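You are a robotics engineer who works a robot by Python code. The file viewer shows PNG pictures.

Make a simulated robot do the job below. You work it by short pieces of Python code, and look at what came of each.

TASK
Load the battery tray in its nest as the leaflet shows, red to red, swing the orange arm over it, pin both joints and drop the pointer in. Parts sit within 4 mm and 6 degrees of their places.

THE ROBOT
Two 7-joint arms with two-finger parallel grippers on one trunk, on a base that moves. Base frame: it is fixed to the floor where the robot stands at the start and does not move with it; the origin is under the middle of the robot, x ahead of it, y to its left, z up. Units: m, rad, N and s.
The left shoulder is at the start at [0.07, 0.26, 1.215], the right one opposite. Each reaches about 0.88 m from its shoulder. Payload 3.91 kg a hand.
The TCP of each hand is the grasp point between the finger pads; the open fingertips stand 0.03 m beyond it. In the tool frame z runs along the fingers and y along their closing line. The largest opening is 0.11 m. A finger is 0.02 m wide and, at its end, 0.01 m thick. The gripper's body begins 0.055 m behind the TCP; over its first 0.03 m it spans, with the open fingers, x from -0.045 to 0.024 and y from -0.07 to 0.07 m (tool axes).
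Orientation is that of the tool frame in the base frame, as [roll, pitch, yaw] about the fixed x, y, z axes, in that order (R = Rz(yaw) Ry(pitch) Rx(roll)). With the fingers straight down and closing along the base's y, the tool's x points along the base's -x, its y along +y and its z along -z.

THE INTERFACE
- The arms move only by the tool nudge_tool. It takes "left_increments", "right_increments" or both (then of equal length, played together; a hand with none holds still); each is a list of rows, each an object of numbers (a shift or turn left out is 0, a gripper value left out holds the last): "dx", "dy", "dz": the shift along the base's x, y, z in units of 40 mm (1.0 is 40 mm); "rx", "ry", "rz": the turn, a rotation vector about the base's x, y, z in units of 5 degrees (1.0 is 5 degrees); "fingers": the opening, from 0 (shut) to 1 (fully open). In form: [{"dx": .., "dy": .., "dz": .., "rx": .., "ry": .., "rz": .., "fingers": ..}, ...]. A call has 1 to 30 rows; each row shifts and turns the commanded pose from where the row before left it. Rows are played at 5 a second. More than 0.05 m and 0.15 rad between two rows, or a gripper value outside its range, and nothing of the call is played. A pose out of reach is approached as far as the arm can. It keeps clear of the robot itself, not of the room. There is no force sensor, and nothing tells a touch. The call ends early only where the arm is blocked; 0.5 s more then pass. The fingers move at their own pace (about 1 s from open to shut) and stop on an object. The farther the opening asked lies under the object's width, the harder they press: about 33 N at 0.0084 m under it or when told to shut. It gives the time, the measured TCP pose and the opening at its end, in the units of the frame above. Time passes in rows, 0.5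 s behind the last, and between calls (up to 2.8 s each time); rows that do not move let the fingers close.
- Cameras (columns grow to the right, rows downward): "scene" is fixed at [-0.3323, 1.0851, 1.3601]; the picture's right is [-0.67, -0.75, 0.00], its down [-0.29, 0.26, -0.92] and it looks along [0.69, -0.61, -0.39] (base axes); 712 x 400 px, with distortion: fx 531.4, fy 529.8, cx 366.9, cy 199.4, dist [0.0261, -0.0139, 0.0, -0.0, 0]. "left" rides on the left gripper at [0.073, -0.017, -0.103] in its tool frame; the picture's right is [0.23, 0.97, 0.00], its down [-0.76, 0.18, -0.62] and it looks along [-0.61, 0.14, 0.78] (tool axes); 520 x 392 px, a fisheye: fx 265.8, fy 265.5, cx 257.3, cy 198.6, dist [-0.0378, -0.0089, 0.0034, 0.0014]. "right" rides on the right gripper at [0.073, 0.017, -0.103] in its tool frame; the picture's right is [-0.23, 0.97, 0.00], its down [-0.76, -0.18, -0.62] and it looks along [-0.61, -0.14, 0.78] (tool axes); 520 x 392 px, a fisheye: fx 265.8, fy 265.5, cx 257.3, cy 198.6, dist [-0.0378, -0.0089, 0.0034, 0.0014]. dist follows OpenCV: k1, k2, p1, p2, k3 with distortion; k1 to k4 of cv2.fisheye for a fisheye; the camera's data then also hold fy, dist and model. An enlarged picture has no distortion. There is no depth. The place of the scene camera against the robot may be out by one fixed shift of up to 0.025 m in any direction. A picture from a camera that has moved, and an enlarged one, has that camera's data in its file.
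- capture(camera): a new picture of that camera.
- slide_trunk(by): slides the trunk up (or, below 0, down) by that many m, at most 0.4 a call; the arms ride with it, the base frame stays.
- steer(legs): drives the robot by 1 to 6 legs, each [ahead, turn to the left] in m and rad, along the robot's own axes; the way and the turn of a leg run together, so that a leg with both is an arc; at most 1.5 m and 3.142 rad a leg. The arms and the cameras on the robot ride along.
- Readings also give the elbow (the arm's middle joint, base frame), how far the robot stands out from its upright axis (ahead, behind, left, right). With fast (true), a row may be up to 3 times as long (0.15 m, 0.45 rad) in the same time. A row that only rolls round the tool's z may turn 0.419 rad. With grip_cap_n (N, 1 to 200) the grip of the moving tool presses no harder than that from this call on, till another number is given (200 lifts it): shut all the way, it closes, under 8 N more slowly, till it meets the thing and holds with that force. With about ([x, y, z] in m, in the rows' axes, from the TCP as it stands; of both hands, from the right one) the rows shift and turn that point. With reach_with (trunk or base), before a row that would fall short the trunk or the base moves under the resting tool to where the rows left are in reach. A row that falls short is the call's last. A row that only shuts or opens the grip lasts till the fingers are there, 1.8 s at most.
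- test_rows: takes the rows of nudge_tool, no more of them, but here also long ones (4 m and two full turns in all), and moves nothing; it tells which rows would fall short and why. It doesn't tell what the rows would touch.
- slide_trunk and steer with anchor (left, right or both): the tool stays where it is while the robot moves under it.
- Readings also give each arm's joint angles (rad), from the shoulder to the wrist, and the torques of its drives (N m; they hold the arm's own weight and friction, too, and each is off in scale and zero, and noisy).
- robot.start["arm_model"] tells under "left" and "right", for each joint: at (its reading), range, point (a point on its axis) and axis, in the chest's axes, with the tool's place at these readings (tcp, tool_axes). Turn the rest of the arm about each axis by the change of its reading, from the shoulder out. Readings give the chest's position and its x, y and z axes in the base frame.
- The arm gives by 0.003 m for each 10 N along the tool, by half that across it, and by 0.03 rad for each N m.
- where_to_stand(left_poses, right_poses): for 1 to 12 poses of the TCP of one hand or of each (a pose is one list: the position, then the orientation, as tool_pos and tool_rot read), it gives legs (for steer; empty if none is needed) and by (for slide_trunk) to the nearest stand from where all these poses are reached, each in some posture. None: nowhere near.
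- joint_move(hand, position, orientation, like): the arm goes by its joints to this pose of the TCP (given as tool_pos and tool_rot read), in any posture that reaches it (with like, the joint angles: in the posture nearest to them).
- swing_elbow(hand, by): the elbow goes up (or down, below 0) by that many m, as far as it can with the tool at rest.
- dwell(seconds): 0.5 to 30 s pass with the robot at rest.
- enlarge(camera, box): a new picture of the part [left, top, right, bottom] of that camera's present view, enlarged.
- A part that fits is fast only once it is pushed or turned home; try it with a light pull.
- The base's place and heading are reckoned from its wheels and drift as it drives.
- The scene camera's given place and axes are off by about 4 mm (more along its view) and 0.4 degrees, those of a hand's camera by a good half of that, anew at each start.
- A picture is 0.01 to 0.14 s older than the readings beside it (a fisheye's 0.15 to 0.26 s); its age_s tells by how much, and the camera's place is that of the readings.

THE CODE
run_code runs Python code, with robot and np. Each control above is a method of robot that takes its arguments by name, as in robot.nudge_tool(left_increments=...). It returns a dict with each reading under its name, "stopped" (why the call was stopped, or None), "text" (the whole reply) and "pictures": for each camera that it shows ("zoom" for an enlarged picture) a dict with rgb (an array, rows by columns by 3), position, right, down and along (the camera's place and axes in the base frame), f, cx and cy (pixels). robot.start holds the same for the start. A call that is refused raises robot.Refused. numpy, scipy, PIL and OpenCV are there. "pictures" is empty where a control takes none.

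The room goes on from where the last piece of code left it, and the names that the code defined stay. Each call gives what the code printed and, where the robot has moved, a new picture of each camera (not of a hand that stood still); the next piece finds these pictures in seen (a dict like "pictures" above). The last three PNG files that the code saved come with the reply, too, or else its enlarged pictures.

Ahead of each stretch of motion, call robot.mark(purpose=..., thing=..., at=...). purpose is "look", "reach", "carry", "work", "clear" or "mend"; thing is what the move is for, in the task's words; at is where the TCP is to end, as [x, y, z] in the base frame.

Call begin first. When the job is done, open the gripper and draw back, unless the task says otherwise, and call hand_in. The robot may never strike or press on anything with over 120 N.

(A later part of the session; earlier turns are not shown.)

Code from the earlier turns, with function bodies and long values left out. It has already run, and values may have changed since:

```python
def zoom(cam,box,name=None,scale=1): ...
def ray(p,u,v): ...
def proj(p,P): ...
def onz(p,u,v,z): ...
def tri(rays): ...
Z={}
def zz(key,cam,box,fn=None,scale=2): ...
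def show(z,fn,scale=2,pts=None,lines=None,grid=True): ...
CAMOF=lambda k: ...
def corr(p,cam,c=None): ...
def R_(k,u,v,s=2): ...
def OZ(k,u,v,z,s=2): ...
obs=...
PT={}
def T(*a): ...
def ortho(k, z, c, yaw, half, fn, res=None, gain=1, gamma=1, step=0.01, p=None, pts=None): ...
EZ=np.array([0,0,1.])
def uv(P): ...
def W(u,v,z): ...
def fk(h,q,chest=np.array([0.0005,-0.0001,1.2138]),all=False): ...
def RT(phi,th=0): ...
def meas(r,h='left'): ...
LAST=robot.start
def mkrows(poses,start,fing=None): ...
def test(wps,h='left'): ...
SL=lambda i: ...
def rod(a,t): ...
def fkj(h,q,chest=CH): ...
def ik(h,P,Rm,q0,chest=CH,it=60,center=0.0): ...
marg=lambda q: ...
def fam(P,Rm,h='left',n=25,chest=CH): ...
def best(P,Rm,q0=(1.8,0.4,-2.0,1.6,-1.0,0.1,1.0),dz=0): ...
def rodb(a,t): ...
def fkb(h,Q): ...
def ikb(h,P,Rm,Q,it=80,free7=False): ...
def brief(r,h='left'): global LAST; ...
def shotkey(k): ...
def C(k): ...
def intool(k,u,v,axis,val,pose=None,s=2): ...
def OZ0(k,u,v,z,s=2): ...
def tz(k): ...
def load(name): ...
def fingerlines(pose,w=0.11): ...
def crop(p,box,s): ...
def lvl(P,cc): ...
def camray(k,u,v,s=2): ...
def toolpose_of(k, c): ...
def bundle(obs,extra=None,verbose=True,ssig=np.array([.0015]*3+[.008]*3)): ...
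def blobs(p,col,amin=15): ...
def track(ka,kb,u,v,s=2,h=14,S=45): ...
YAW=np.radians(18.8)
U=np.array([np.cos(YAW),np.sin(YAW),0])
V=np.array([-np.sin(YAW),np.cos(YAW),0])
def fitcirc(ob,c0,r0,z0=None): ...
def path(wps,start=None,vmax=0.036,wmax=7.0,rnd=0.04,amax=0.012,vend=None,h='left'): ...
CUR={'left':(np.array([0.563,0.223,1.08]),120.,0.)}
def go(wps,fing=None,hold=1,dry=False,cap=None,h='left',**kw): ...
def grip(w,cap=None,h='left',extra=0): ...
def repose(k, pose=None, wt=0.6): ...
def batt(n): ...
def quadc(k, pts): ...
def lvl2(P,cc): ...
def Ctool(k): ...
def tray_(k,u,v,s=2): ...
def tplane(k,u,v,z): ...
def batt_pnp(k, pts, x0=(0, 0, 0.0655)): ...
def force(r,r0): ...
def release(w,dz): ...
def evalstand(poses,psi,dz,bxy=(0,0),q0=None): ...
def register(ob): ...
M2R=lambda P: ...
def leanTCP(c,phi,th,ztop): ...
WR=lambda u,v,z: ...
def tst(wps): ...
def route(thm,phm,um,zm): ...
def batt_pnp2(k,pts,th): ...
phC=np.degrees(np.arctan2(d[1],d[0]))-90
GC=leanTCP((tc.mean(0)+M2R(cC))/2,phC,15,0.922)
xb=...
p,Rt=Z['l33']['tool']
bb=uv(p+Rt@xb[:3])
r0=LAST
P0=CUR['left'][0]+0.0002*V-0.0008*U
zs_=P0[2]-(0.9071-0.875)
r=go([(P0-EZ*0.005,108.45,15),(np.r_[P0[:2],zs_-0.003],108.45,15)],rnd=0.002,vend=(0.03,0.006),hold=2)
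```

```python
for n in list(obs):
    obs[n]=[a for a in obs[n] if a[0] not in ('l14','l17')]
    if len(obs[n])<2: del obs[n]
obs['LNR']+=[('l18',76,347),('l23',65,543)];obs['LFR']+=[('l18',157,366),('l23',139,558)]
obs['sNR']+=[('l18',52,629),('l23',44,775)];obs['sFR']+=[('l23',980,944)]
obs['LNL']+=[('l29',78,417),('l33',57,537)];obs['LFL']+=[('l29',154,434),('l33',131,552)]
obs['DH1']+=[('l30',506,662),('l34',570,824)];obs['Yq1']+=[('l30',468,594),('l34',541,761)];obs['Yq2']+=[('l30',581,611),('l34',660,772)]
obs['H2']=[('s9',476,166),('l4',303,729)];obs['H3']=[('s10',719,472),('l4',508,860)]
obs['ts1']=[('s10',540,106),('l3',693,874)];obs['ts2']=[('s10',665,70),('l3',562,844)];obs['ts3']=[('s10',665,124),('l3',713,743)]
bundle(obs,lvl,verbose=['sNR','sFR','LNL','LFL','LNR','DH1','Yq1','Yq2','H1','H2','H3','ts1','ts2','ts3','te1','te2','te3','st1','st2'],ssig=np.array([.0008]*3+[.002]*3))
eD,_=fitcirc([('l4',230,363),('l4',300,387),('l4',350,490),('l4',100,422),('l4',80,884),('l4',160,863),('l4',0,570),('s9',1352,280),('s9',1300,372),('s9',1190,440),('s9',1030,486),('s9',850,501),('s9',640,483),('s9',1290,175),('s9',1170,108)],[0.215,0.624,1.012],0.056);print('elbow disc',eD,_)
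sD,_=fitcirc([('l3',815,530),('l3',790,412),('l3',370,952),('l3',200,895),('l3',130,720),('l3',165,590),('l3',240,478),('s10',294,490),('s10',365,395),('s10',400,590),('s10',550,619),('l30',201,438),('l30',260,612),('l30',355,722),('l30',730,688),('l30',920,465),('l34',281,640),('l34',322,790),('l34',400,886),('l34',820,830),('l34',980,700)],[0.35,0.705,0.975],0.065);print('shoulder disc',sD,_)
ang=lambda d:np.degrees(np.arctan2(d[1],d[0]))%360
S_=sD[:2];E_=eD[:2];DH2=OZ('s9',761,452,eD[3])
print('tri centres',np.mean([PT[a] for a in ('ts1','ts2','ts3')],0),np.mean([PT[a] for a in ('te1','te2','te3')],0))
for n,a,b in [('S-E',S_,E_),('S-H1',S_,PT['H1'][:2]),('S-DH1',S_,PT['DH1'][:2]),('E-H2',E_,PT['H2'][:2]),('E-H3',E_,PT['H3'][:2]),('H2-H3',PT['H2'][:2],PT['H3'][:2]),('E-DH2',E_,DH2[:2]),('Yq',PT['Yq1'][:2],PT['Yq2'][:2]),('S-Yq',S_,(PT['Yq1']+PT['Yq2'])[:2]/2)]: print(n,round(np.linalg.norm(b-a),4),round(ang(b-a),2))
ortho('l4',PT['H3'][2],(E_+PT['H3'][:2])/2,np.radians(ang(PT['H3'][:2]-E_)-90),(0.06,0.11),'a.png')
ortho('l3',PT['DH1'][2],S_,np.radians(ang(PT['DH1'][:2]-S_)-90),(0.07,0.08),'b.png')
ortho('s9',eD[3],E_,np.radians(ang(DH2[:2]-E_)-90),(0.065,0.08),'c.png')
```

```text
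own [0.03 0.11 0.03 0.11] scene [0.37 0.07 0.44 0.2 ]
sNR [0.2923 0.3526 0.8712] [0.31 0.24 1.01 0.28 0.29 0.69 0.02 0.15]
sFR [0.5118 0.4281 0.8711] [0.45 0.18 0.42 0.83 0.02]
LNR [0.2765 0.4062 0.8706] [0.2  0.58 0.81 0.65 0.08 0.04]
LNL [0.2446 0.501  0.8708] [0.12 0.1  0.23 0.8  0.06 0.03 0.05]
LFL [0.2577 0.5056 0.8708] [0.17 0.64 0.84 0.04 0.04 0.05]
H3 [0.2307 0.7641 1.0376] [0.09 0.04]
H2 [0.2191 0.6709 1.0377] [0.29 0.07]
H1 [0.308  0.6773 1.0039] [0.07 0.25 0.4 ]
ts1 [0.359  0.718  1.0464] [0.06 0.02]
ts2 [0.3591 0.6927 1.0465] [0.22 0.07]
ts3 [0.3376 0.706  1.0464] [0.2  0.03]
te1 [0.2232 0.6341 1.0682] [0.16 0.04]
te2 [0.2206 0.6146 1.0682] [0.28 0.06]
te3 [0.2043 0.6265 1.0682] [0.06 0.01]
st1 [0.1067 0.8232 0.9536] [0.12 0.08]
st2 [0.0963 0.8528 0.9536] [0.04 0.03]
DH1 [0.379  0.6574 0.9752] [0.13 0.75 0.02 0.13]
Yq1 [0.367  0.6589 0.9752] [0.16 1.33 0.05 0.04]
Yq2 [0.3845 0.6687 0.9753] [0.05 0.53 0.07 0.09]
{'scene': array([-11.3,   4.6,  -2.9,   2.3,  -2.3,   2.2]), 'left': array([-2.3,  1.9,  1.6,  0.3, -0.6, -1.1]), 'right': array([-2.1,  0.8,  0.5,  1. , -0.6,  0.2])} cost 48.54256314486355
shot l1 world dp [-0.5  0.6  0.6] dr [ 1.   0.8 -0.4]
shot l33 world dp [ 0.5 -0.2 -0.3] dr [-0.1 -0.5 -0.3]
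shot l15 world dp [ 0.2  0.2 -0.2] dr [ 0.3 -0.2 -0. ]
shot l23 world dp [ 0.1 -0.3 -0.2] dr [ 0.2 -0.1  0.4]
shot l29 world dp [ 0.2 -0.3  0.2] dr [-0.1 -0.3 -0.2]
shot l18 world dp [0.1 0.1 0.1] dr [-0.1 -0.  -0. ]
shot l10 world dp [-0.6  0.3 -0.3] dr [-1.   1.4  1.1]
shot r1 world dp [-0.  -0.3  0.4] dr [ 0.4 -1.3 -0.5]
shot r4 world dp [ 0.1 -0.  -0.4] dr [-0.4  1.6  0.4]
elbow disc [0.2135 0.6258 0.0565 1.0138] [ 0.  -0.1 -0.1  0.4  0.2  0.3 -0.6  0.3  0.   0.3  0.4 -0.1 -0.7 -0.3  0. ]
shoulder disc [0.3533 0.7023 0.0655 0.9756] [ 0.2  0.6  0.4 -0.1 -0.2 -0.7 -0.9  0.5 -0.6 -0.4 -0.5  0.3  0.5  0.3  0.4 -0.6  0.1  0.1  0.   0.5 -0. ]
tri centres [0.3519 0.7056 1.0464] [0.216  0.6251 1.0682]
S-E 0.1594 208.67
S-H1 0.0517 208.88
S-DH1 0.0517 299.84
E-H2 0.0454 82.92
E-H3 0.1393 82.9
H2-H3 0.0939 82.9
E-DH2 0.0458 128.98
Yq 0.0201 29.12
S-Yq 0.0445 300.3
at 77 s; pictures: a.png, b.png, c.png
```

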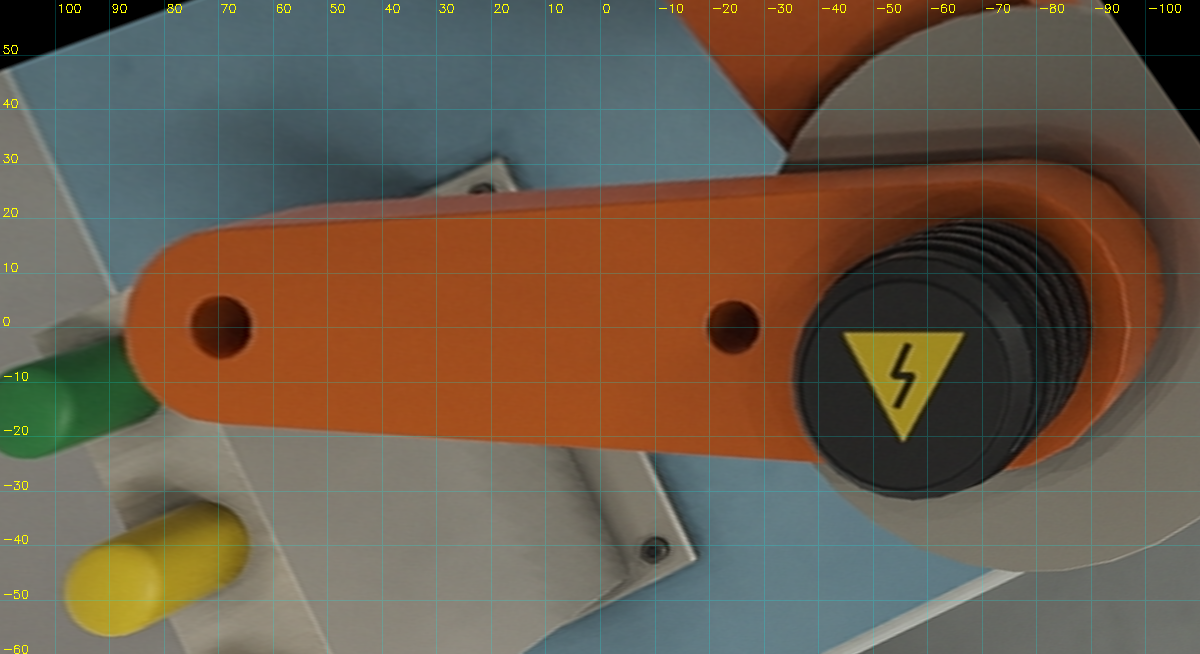

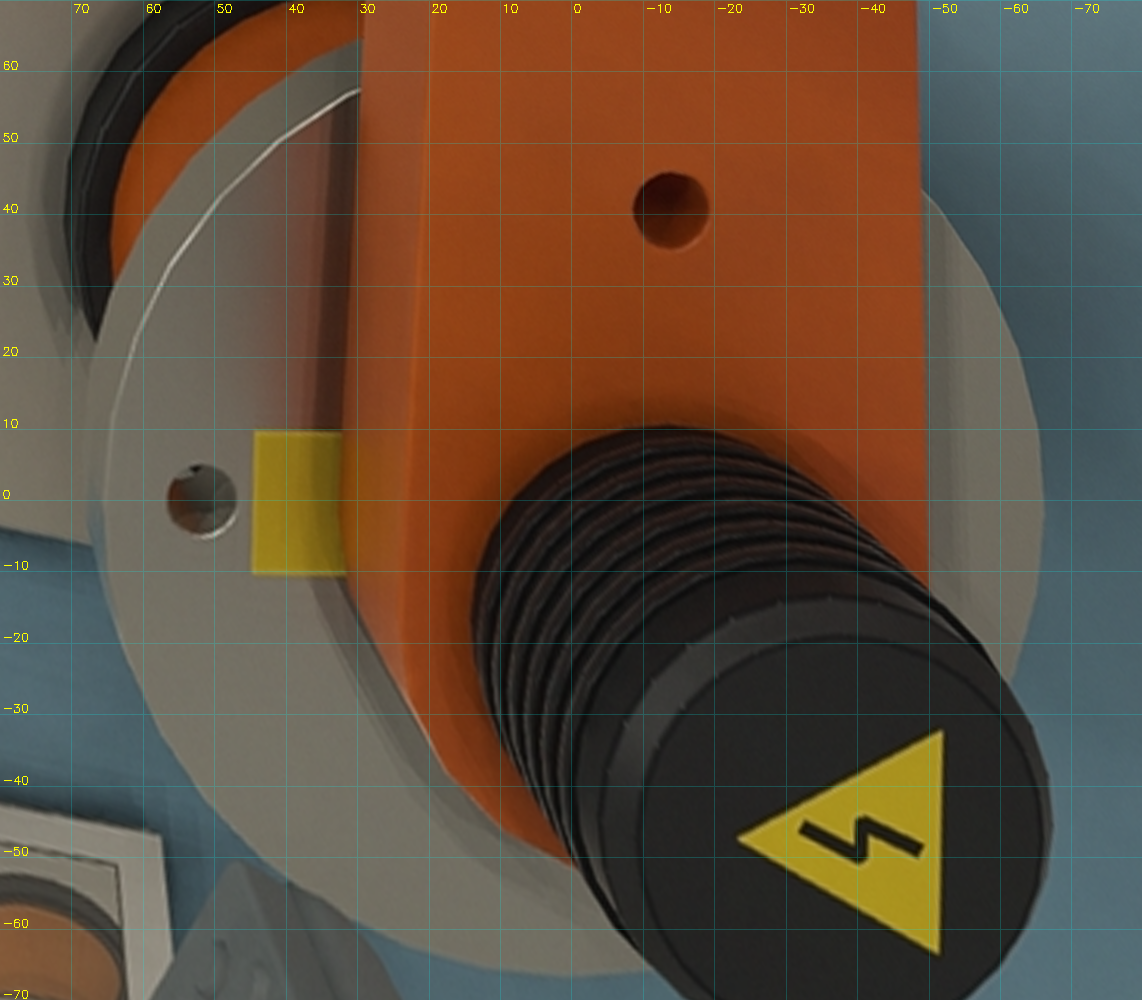

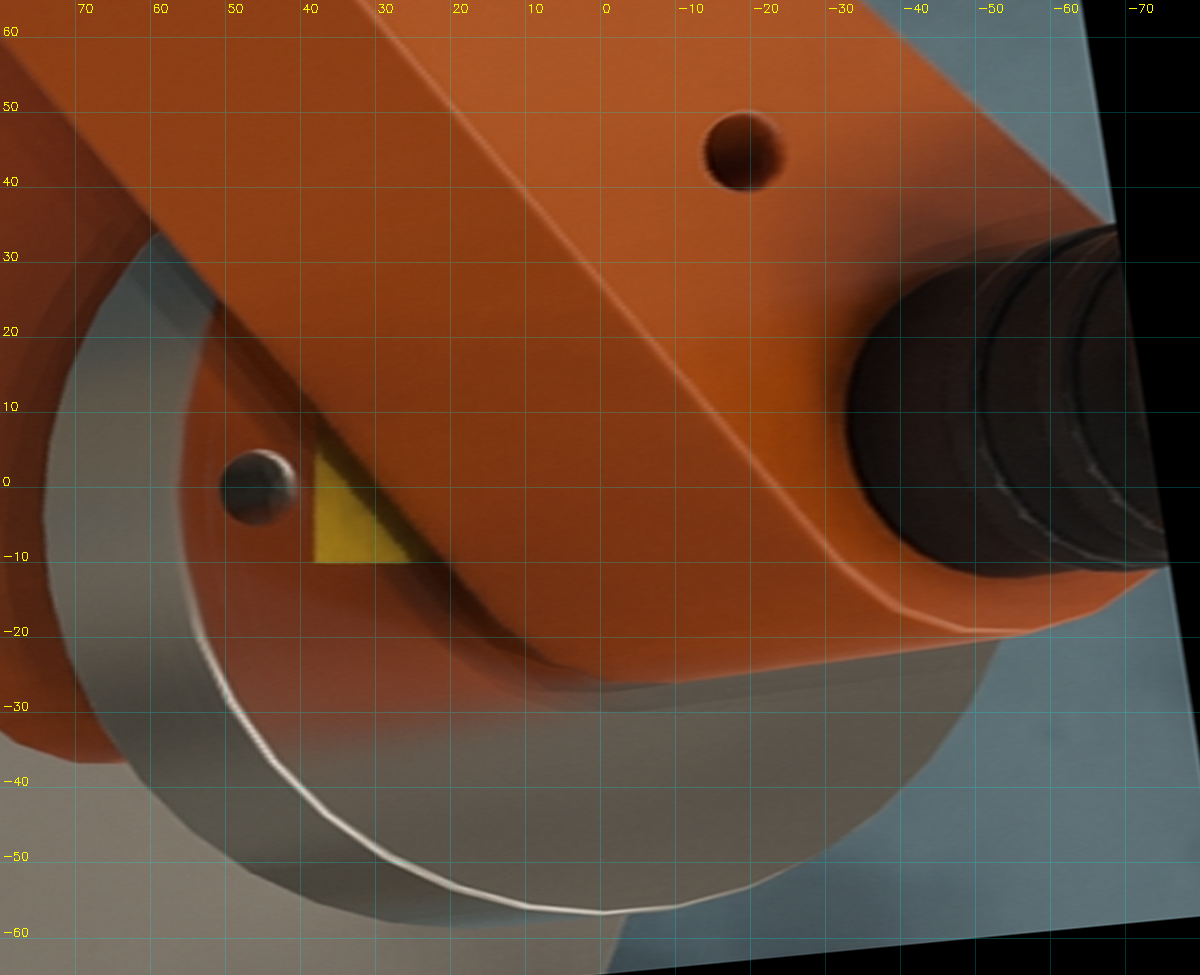

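```python
dirv=lambda a:np.array([np.cos(np.radians(a)),np.sin(np.radians(a)),0])
SS=np.r_[S_,0]+np.array([-0.0003,0.0002,0]);L1,L2=0.1594,0.1393;RG=0.107;ZF=1.047
A10,R0_=208.67,82.9-208.67;A1F,RF=299.1,-79.55
def link(a1,rel,r): return SS+L1*dirv(a1)+r*dirv(a1+rel)
print('tip final',link(A1F,RF,L2),uv(link(A1F,RF,L2)))
GF=link(A10,R0_,RG)+EZ*ZF;print(GF)
toF=[(np.r_[P0[:2],1.02],108.45,13),(np.r_[P0[:2],1.115]+0.02*V,100,3),(np.r_[GF[:2],1.115],82.9,0),(GF,82.9,0)]
sw=[(link(A10+s*(A1F-A10),R0_+s*(RF-R0_),RG)+EZ*ZF,A10+R0_+s*(A1F+RF-A10-R0_),0) for s in np.linspace(0,1,13)[1:]]
print(tst(toF+sw+[(sw[-1][0]+EZ*0.07,sw[-1][1],0)]))
print(tst(toF+sw+[(sw[-1][0],sw[-1][1]+10,0),(sw[-1][0],sw[-1][1]+20,0),(sw[-1][0],sw[-1][1]+30,0)]))
```

```text
tip final [0.3231 0.4745 0.    ] [0.0003 0.0004 0.    ]
[0.2264 0.7322 1.047 ]
every row is in reach
 row 19 (row 19: joint 7 at its end ; short by 0.0 m and 0.157 rad; another posture of the arm reaches the last pose; )
at 77 s; pictures: scene
```

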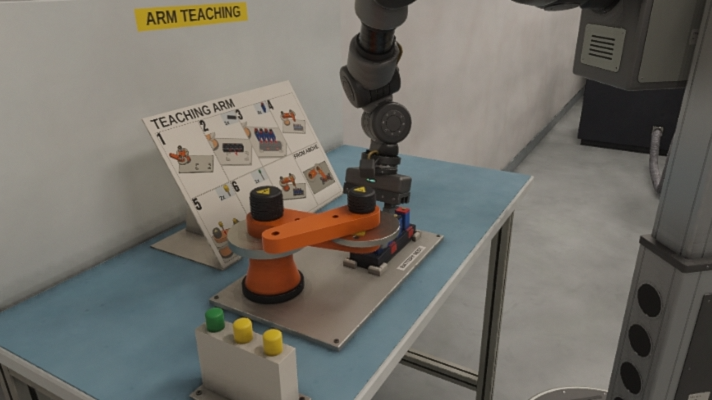

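```python
robot.mark(purpose='clear',thing='battery',at=[P0[0],P0[1],1.02])
release(0.064,0.003)
robot.mark(purpose='reach',thing='orange arm',at=GF.tolist())
r=go([(np.r_[P0[:2],1.02],108.45,13),(np.r_[P0[:2],1.12]+0.01*V,102,4),(np.r_[GF[:2],1.12],82.9,0),(GF,82.9,0)],rnd=[0.04,0.04,0.035],fing=0.068,hold=3)
if r:
    zz('l36','left',[175,20,375,240],'a.png');repose('l36');zz('l37','left',[120,0,400,120],'b.png');repose('l37')
    ortho('l36',1.0376,GF,np.radians(82.9-90),(0.045,0.06),'c.png')
```

```text
t 78.0 stop None p [0.3068 0.5228 0.938 ] phi 108.52 z-axis [-0.0808  0.2461 -0.9659] w 0.0635
  q [1.311, 2.096, -2.286, 2.119, -0.843, -0.515, 0.744] tq [-5.55, 6.34, 2.84, 2.82, -0.64, -0.36, -0.12] el [0.2167, 0.5637, 1.3788] chest [0.0016, -0.0001, 1.3558] base [-0.0031, -0.0019, -0.526]
20 rows; every row is in reach
t 82.1 stop None p [0.226  0.7321 1.046 ] phi 83.08 z-axis [-0.0007 -0.0009 -1.    ] w 0.0679
  q [1.171, 2.389, -2.114, 1.386, -0.796, 0.421, -0.506] tq [-12.81, 9.53, 3.51, -2.19, -0.24, -0.23, -0.04] el [0.1199, 0.5535, 1.4435] chest [0.0, 0.0005, 1.3561] base [-0.0031, -0.0019, -0.526]
  err mm [-0.4 -0.1 -1. ]
cam-implied minus cmd [-0.3 -0.7 -1.7] [-2.   1.5  4.6]  reading minus cmd [-0.4 -0.1 -1. ] [-0.9  0.7  3.1]
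cam-implied minus cmd [-0.3 -0.7 -1.7] [-2.   1.5  4.6]  reading minus cmd [-0.4 -0.1 -1. ] [-0.9  0.7  3.1]
at 82 s; pictures: scene, left, a.png, b.png, c.png
```

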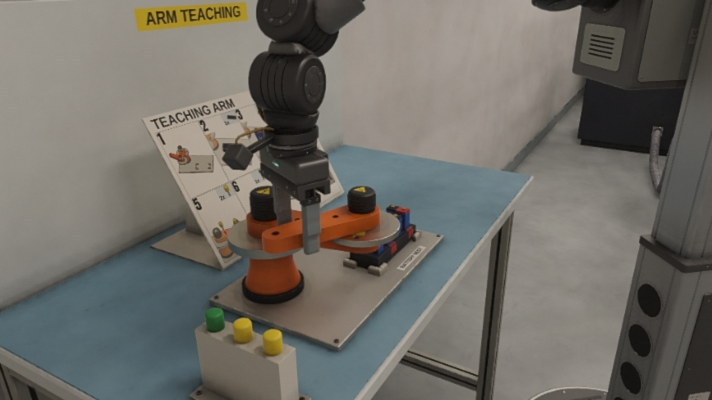

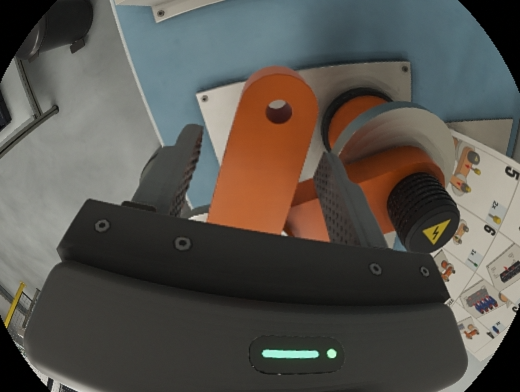

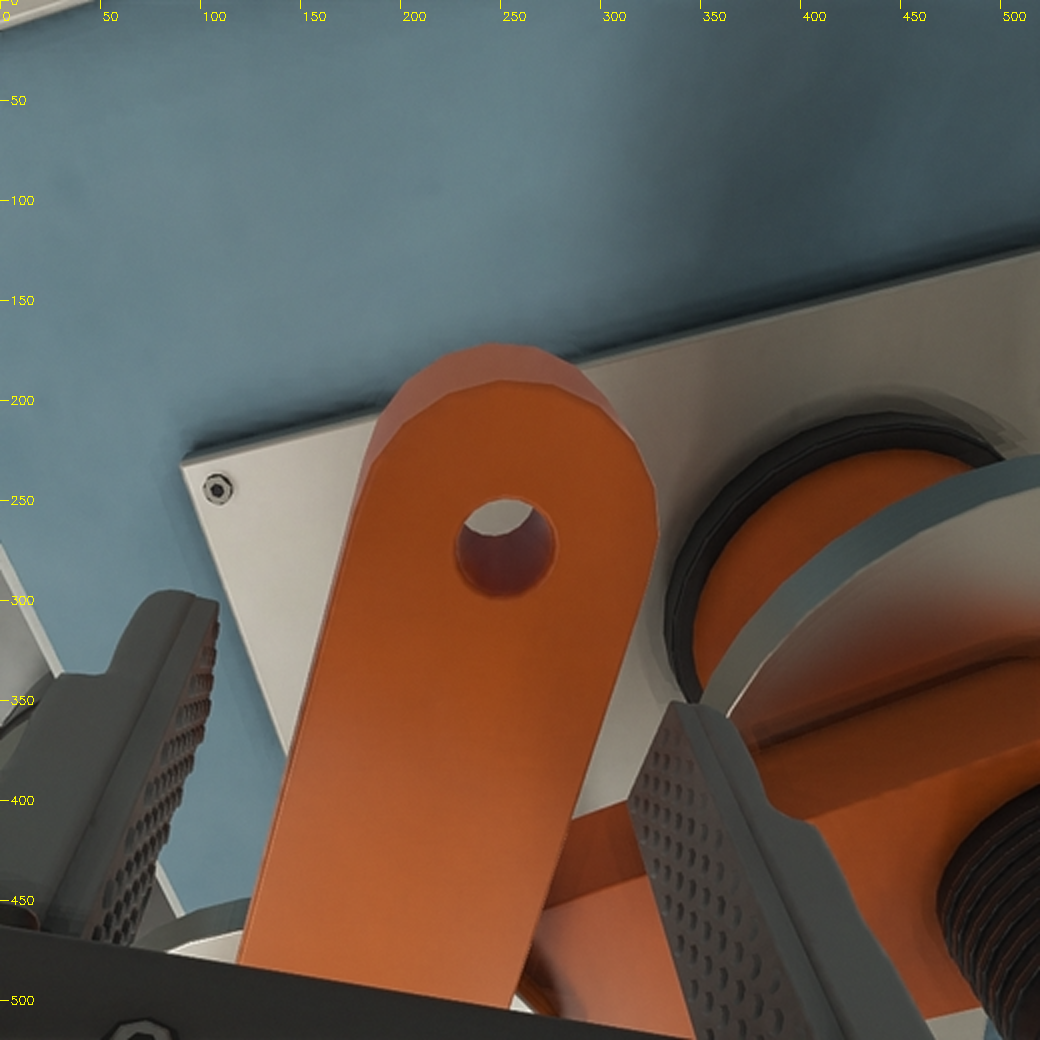

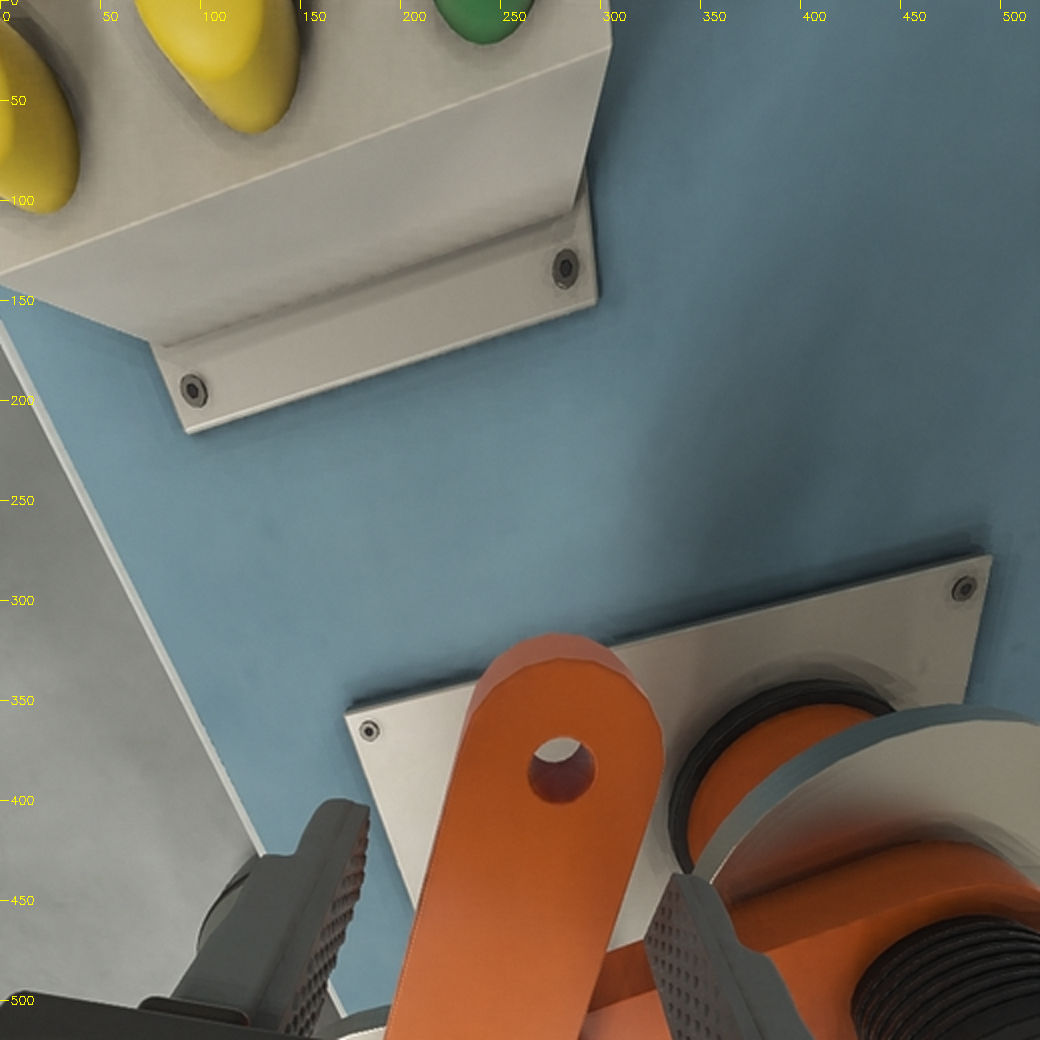

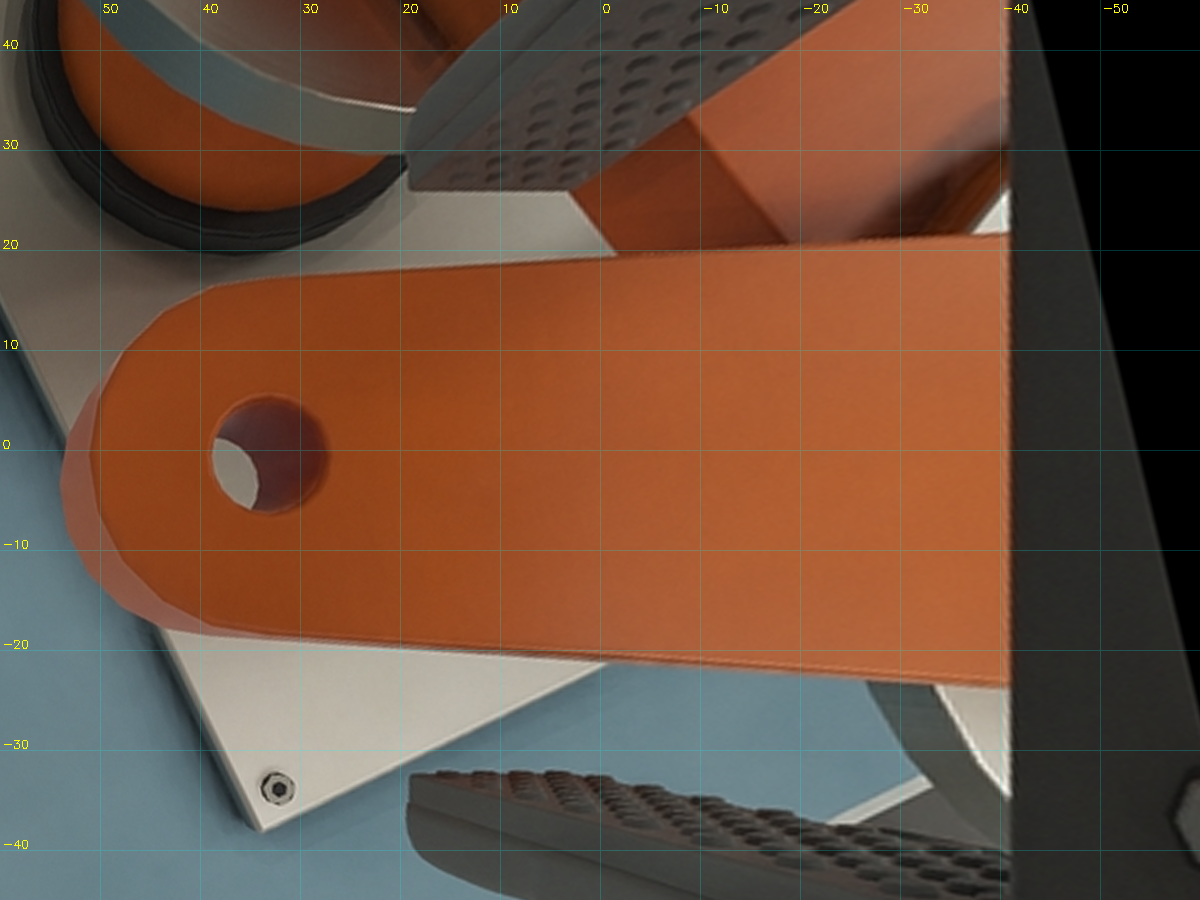

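```python
robot.mark(purpose='work',thing='orange arm',at=(link(A1F,RF,RG)+EZ*ZF).tolist())
r=grip(0.0,cap=25);r0=r
RG=0.1065
def swp(s): return (link(A10+s*(A1F-A10),R0_+s*(RF-R0_),RG)+EZ*ZF,A10+R0_+s*(A1F+RF-A10-R0_),0.)
def swing(s0,s1,n,hold):
    t=np.linspace(0,1,n+1)[1:];ss=s0+(s1-s0)*(0.35*t+0.65*(3*t*t-2*t**3))
    P=[swp(s) for s in ss];P+=[P[-1]]*hold
    rows=mkrows([(p,RT(a,b)) for p,a,b in P],(CUR['left'][0],RT(*CUR['left'][1:])))
    t=robot.test_rows(left_increments=rows)['text'];print(t,max(abs(x['rz']) for x in rows)*5)
    if 'every' in t:
        r=robot.nudge_tool(left_increments=rows);CUR['left']=P[-1];brief(r);print('  err mm',np.round((meas(r)[0]-P[-1][0])*1000,1),'phi cmd',P[-1][1]);return r
if 0.036<r['left_grip_width']<0.045:
    r=swing(0,0.04,3,0);force(r,r0)
    zz('l38','left',[175,20,375,240],'a.png');print(track('l36','l38',505,548,2,30,20))
```

```text
t 83.5 stop None p [0.2257 0.7322 1.0463] phi 83.08 z-axis [-0.0009 -0.0029 -1.    ] w 0.0413
  q [1.171, 2.389, -2.114, 1.384, -0.796, 0.422, -0.508] tq [-12.83, 9.8, 3.66, -1.99, -0.15, -0.19, -0.03] el [0.1199, 0.5535, 1.4435] chest [-0.0002, 0.0004, 1.3561] base [-0.0031, -0.0019, -0.526]
  err mm [-0.7  0.  -0.7]
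every row is in reach 2.3483555555555546
t 85.0 stop None p [0.2232 0.7233 1.045 ] phi 88.46 z-axis [-0.0006  0.     -1.    ] w 0.0413
  q [1.18, 2.419, -2.094, 1.428, -0.819, 0.387, -0.415] tq [-13.48, 8.88, 4.25, -0.95, -0.56, 0.15, -0.09] el [0.11, 0.55, 1.4421] chest [0.0004, 0.001, 1.3561] base [-0.0031, -0.0019, -0.526]
  err mm [ 1.9 -0.5 -2. ] phi cmd 88.366
  contact force est [-2.5  2.5 -3.3]
(('l38', np.float32(508.8), np.float32(553.9)), 0.97)
at 85 s; pictures: scene, left, a.png
```

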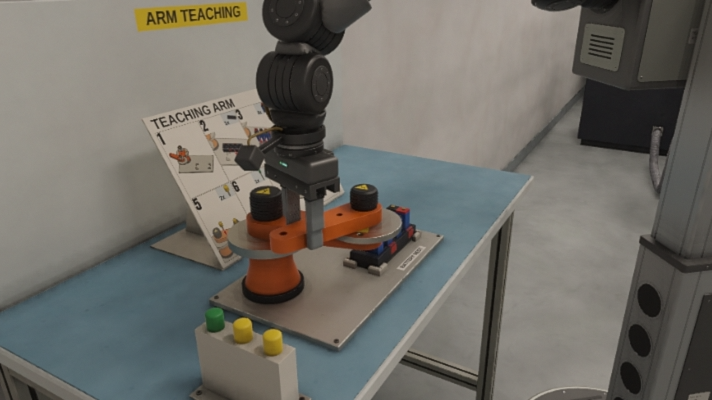

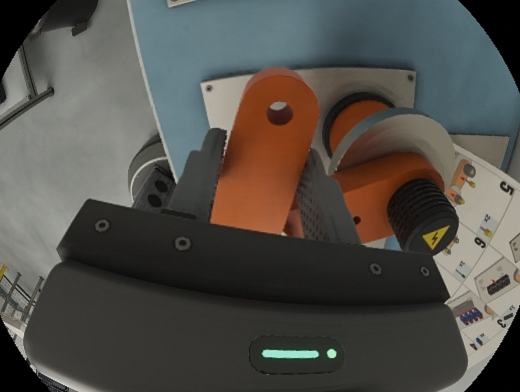

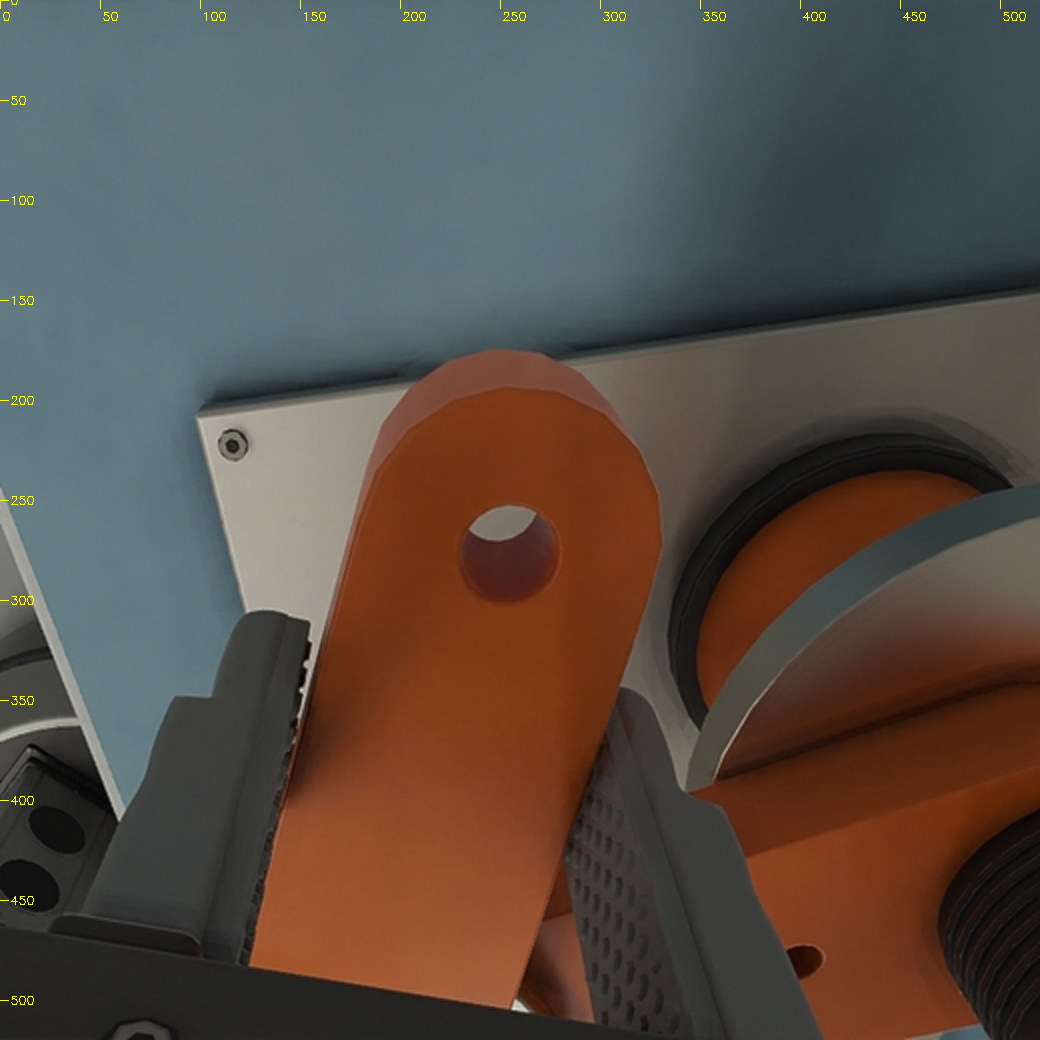

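```python
RG=0.107
r=swing(0.04,1.0,28,2);force(r,r0)
zz('l39','left',[175,20,375,240],'a.png');repose('l39');zz('s28','scene',[235,160,435,290],'b.png')
```

```text
every row is in reach 6.200045553935879
t 91.1 stop None p [0.3483 0.4944 1.046 ] phi -140.15 z-axis [-0.005  -0.0049 -1.    ] w 0.0411
  q [0.714, 2.238, -1.749, 2.225, -0.574, -0.051, 2.702] tq [-4.16, 15.75, 4.04, 0.67, 0.0, -0.39, -0.26] el [0.2285, 0.5337, 1.5111] chest [-0.0005, 0.0006, 1.3564] base [-0.0031, -0.0019, -0.526]
  err mm [ 0.3 -0.7 -1. ] phi cmd 219.55
  contact force est [ -5.    4.5 -22. ]
cam-implied minus cmd [-1.1 -1.3 -1.3] [-4.1  4.6  5.4]  reading minus cmd [ 0.3 -0.7 -1. ] [-4.9  5.   5.3]
at 91 s; pictures: scene, left, a.png, b.png
```

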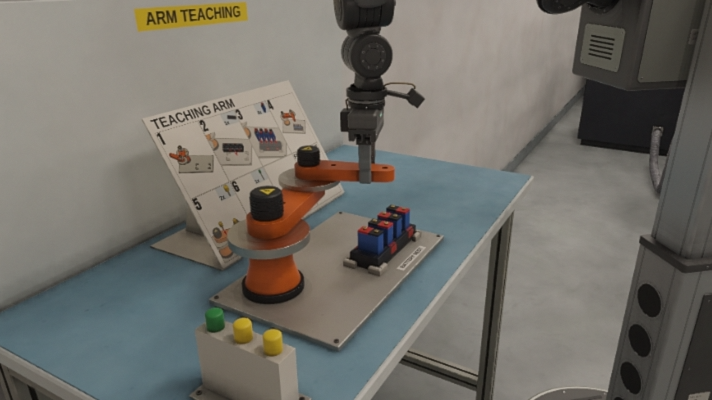

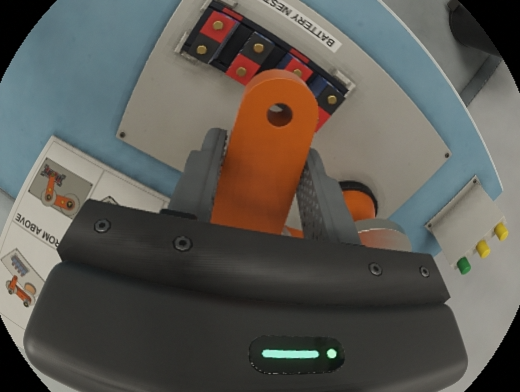

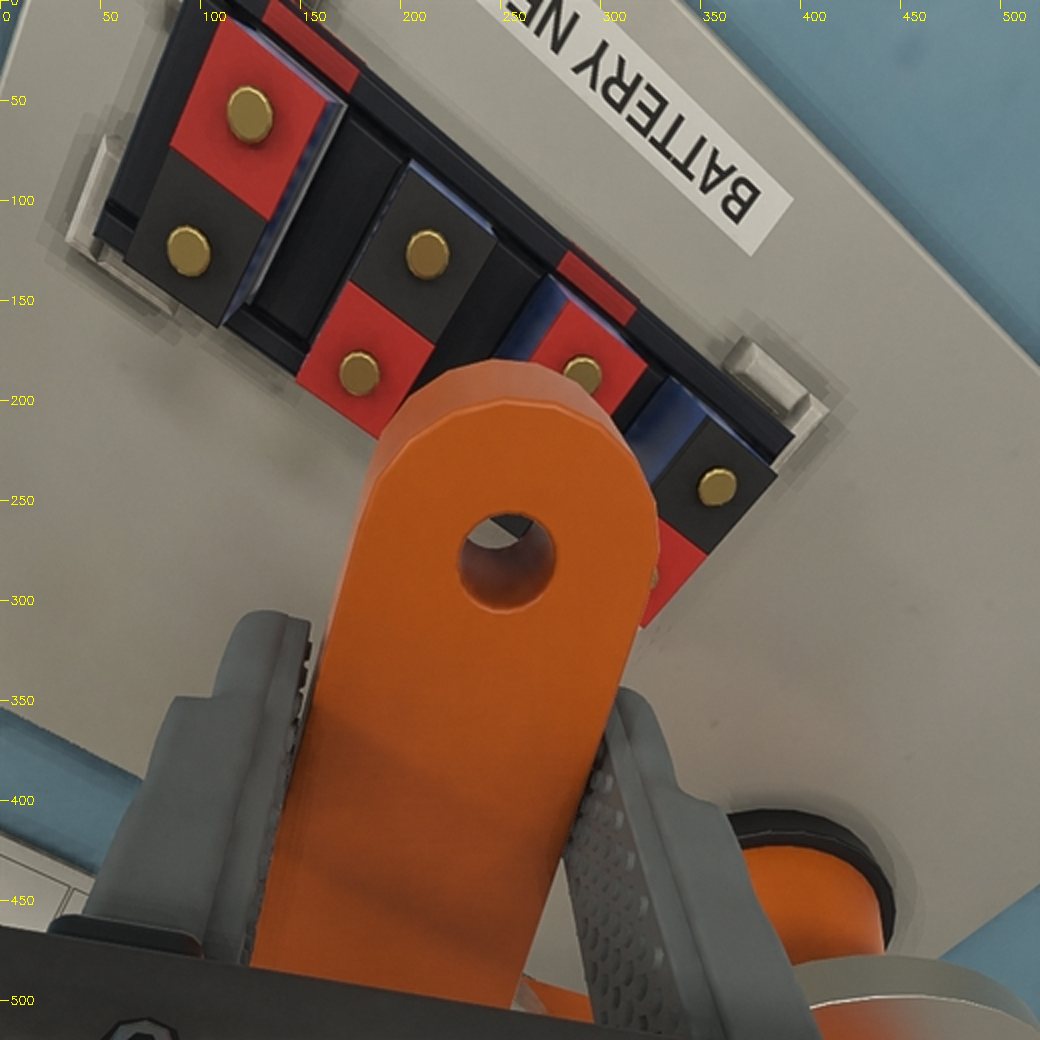

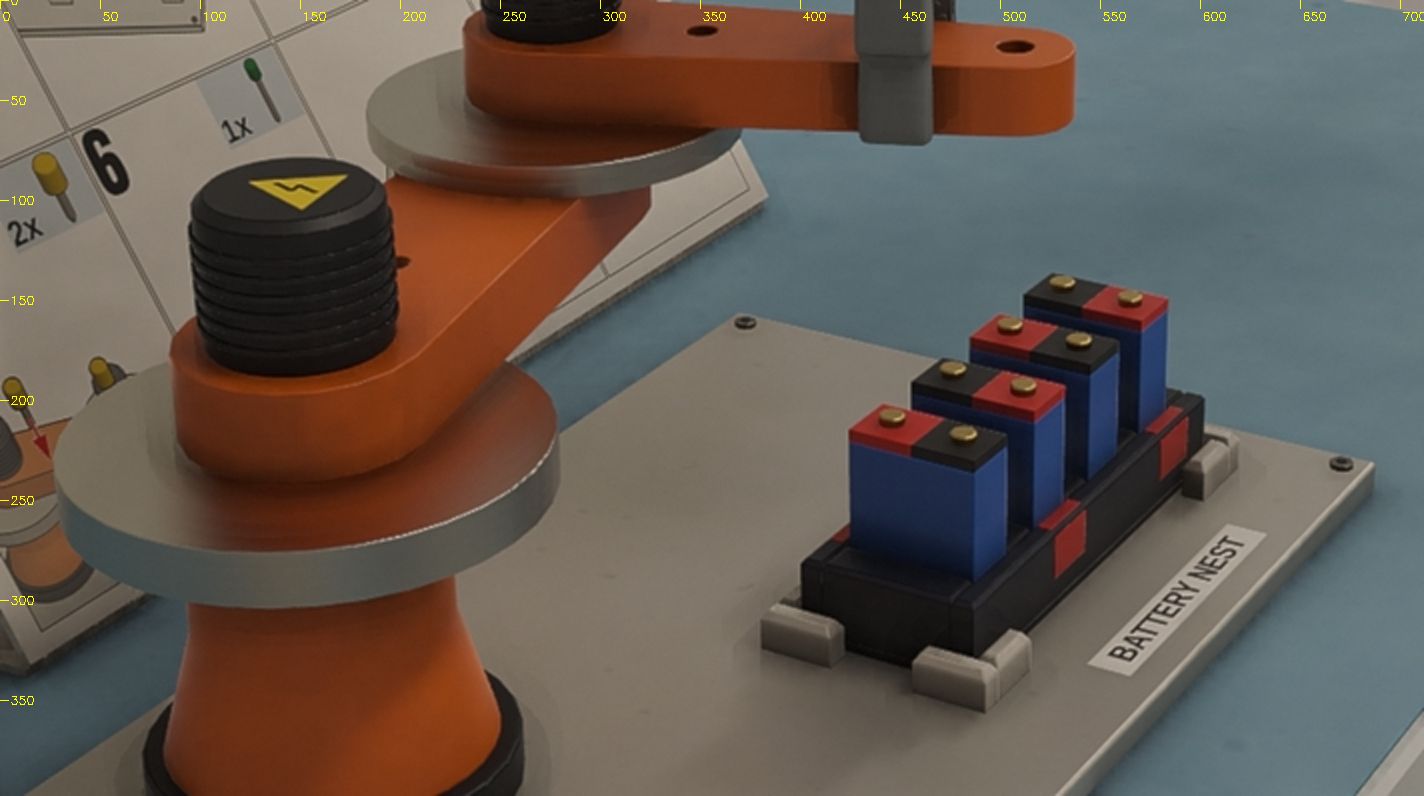

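```python
zz('l40','left',[95,0,460,190],'a.png');repose('l40');zz('s29','scene',[275,135,400,200],'b.png');zz('s30','scene',[225,175,330,260],'c.png')
```

```text
cam-implied minus cmd [-1.1 -1.3 -1.3] [-4.1  4.6  5.4]  reading minus cmd [ 0.3 -0.7 -1. ] [-4.9  5.   5.3]
at 91 s; pictures: a.png, b.png, c.png
```

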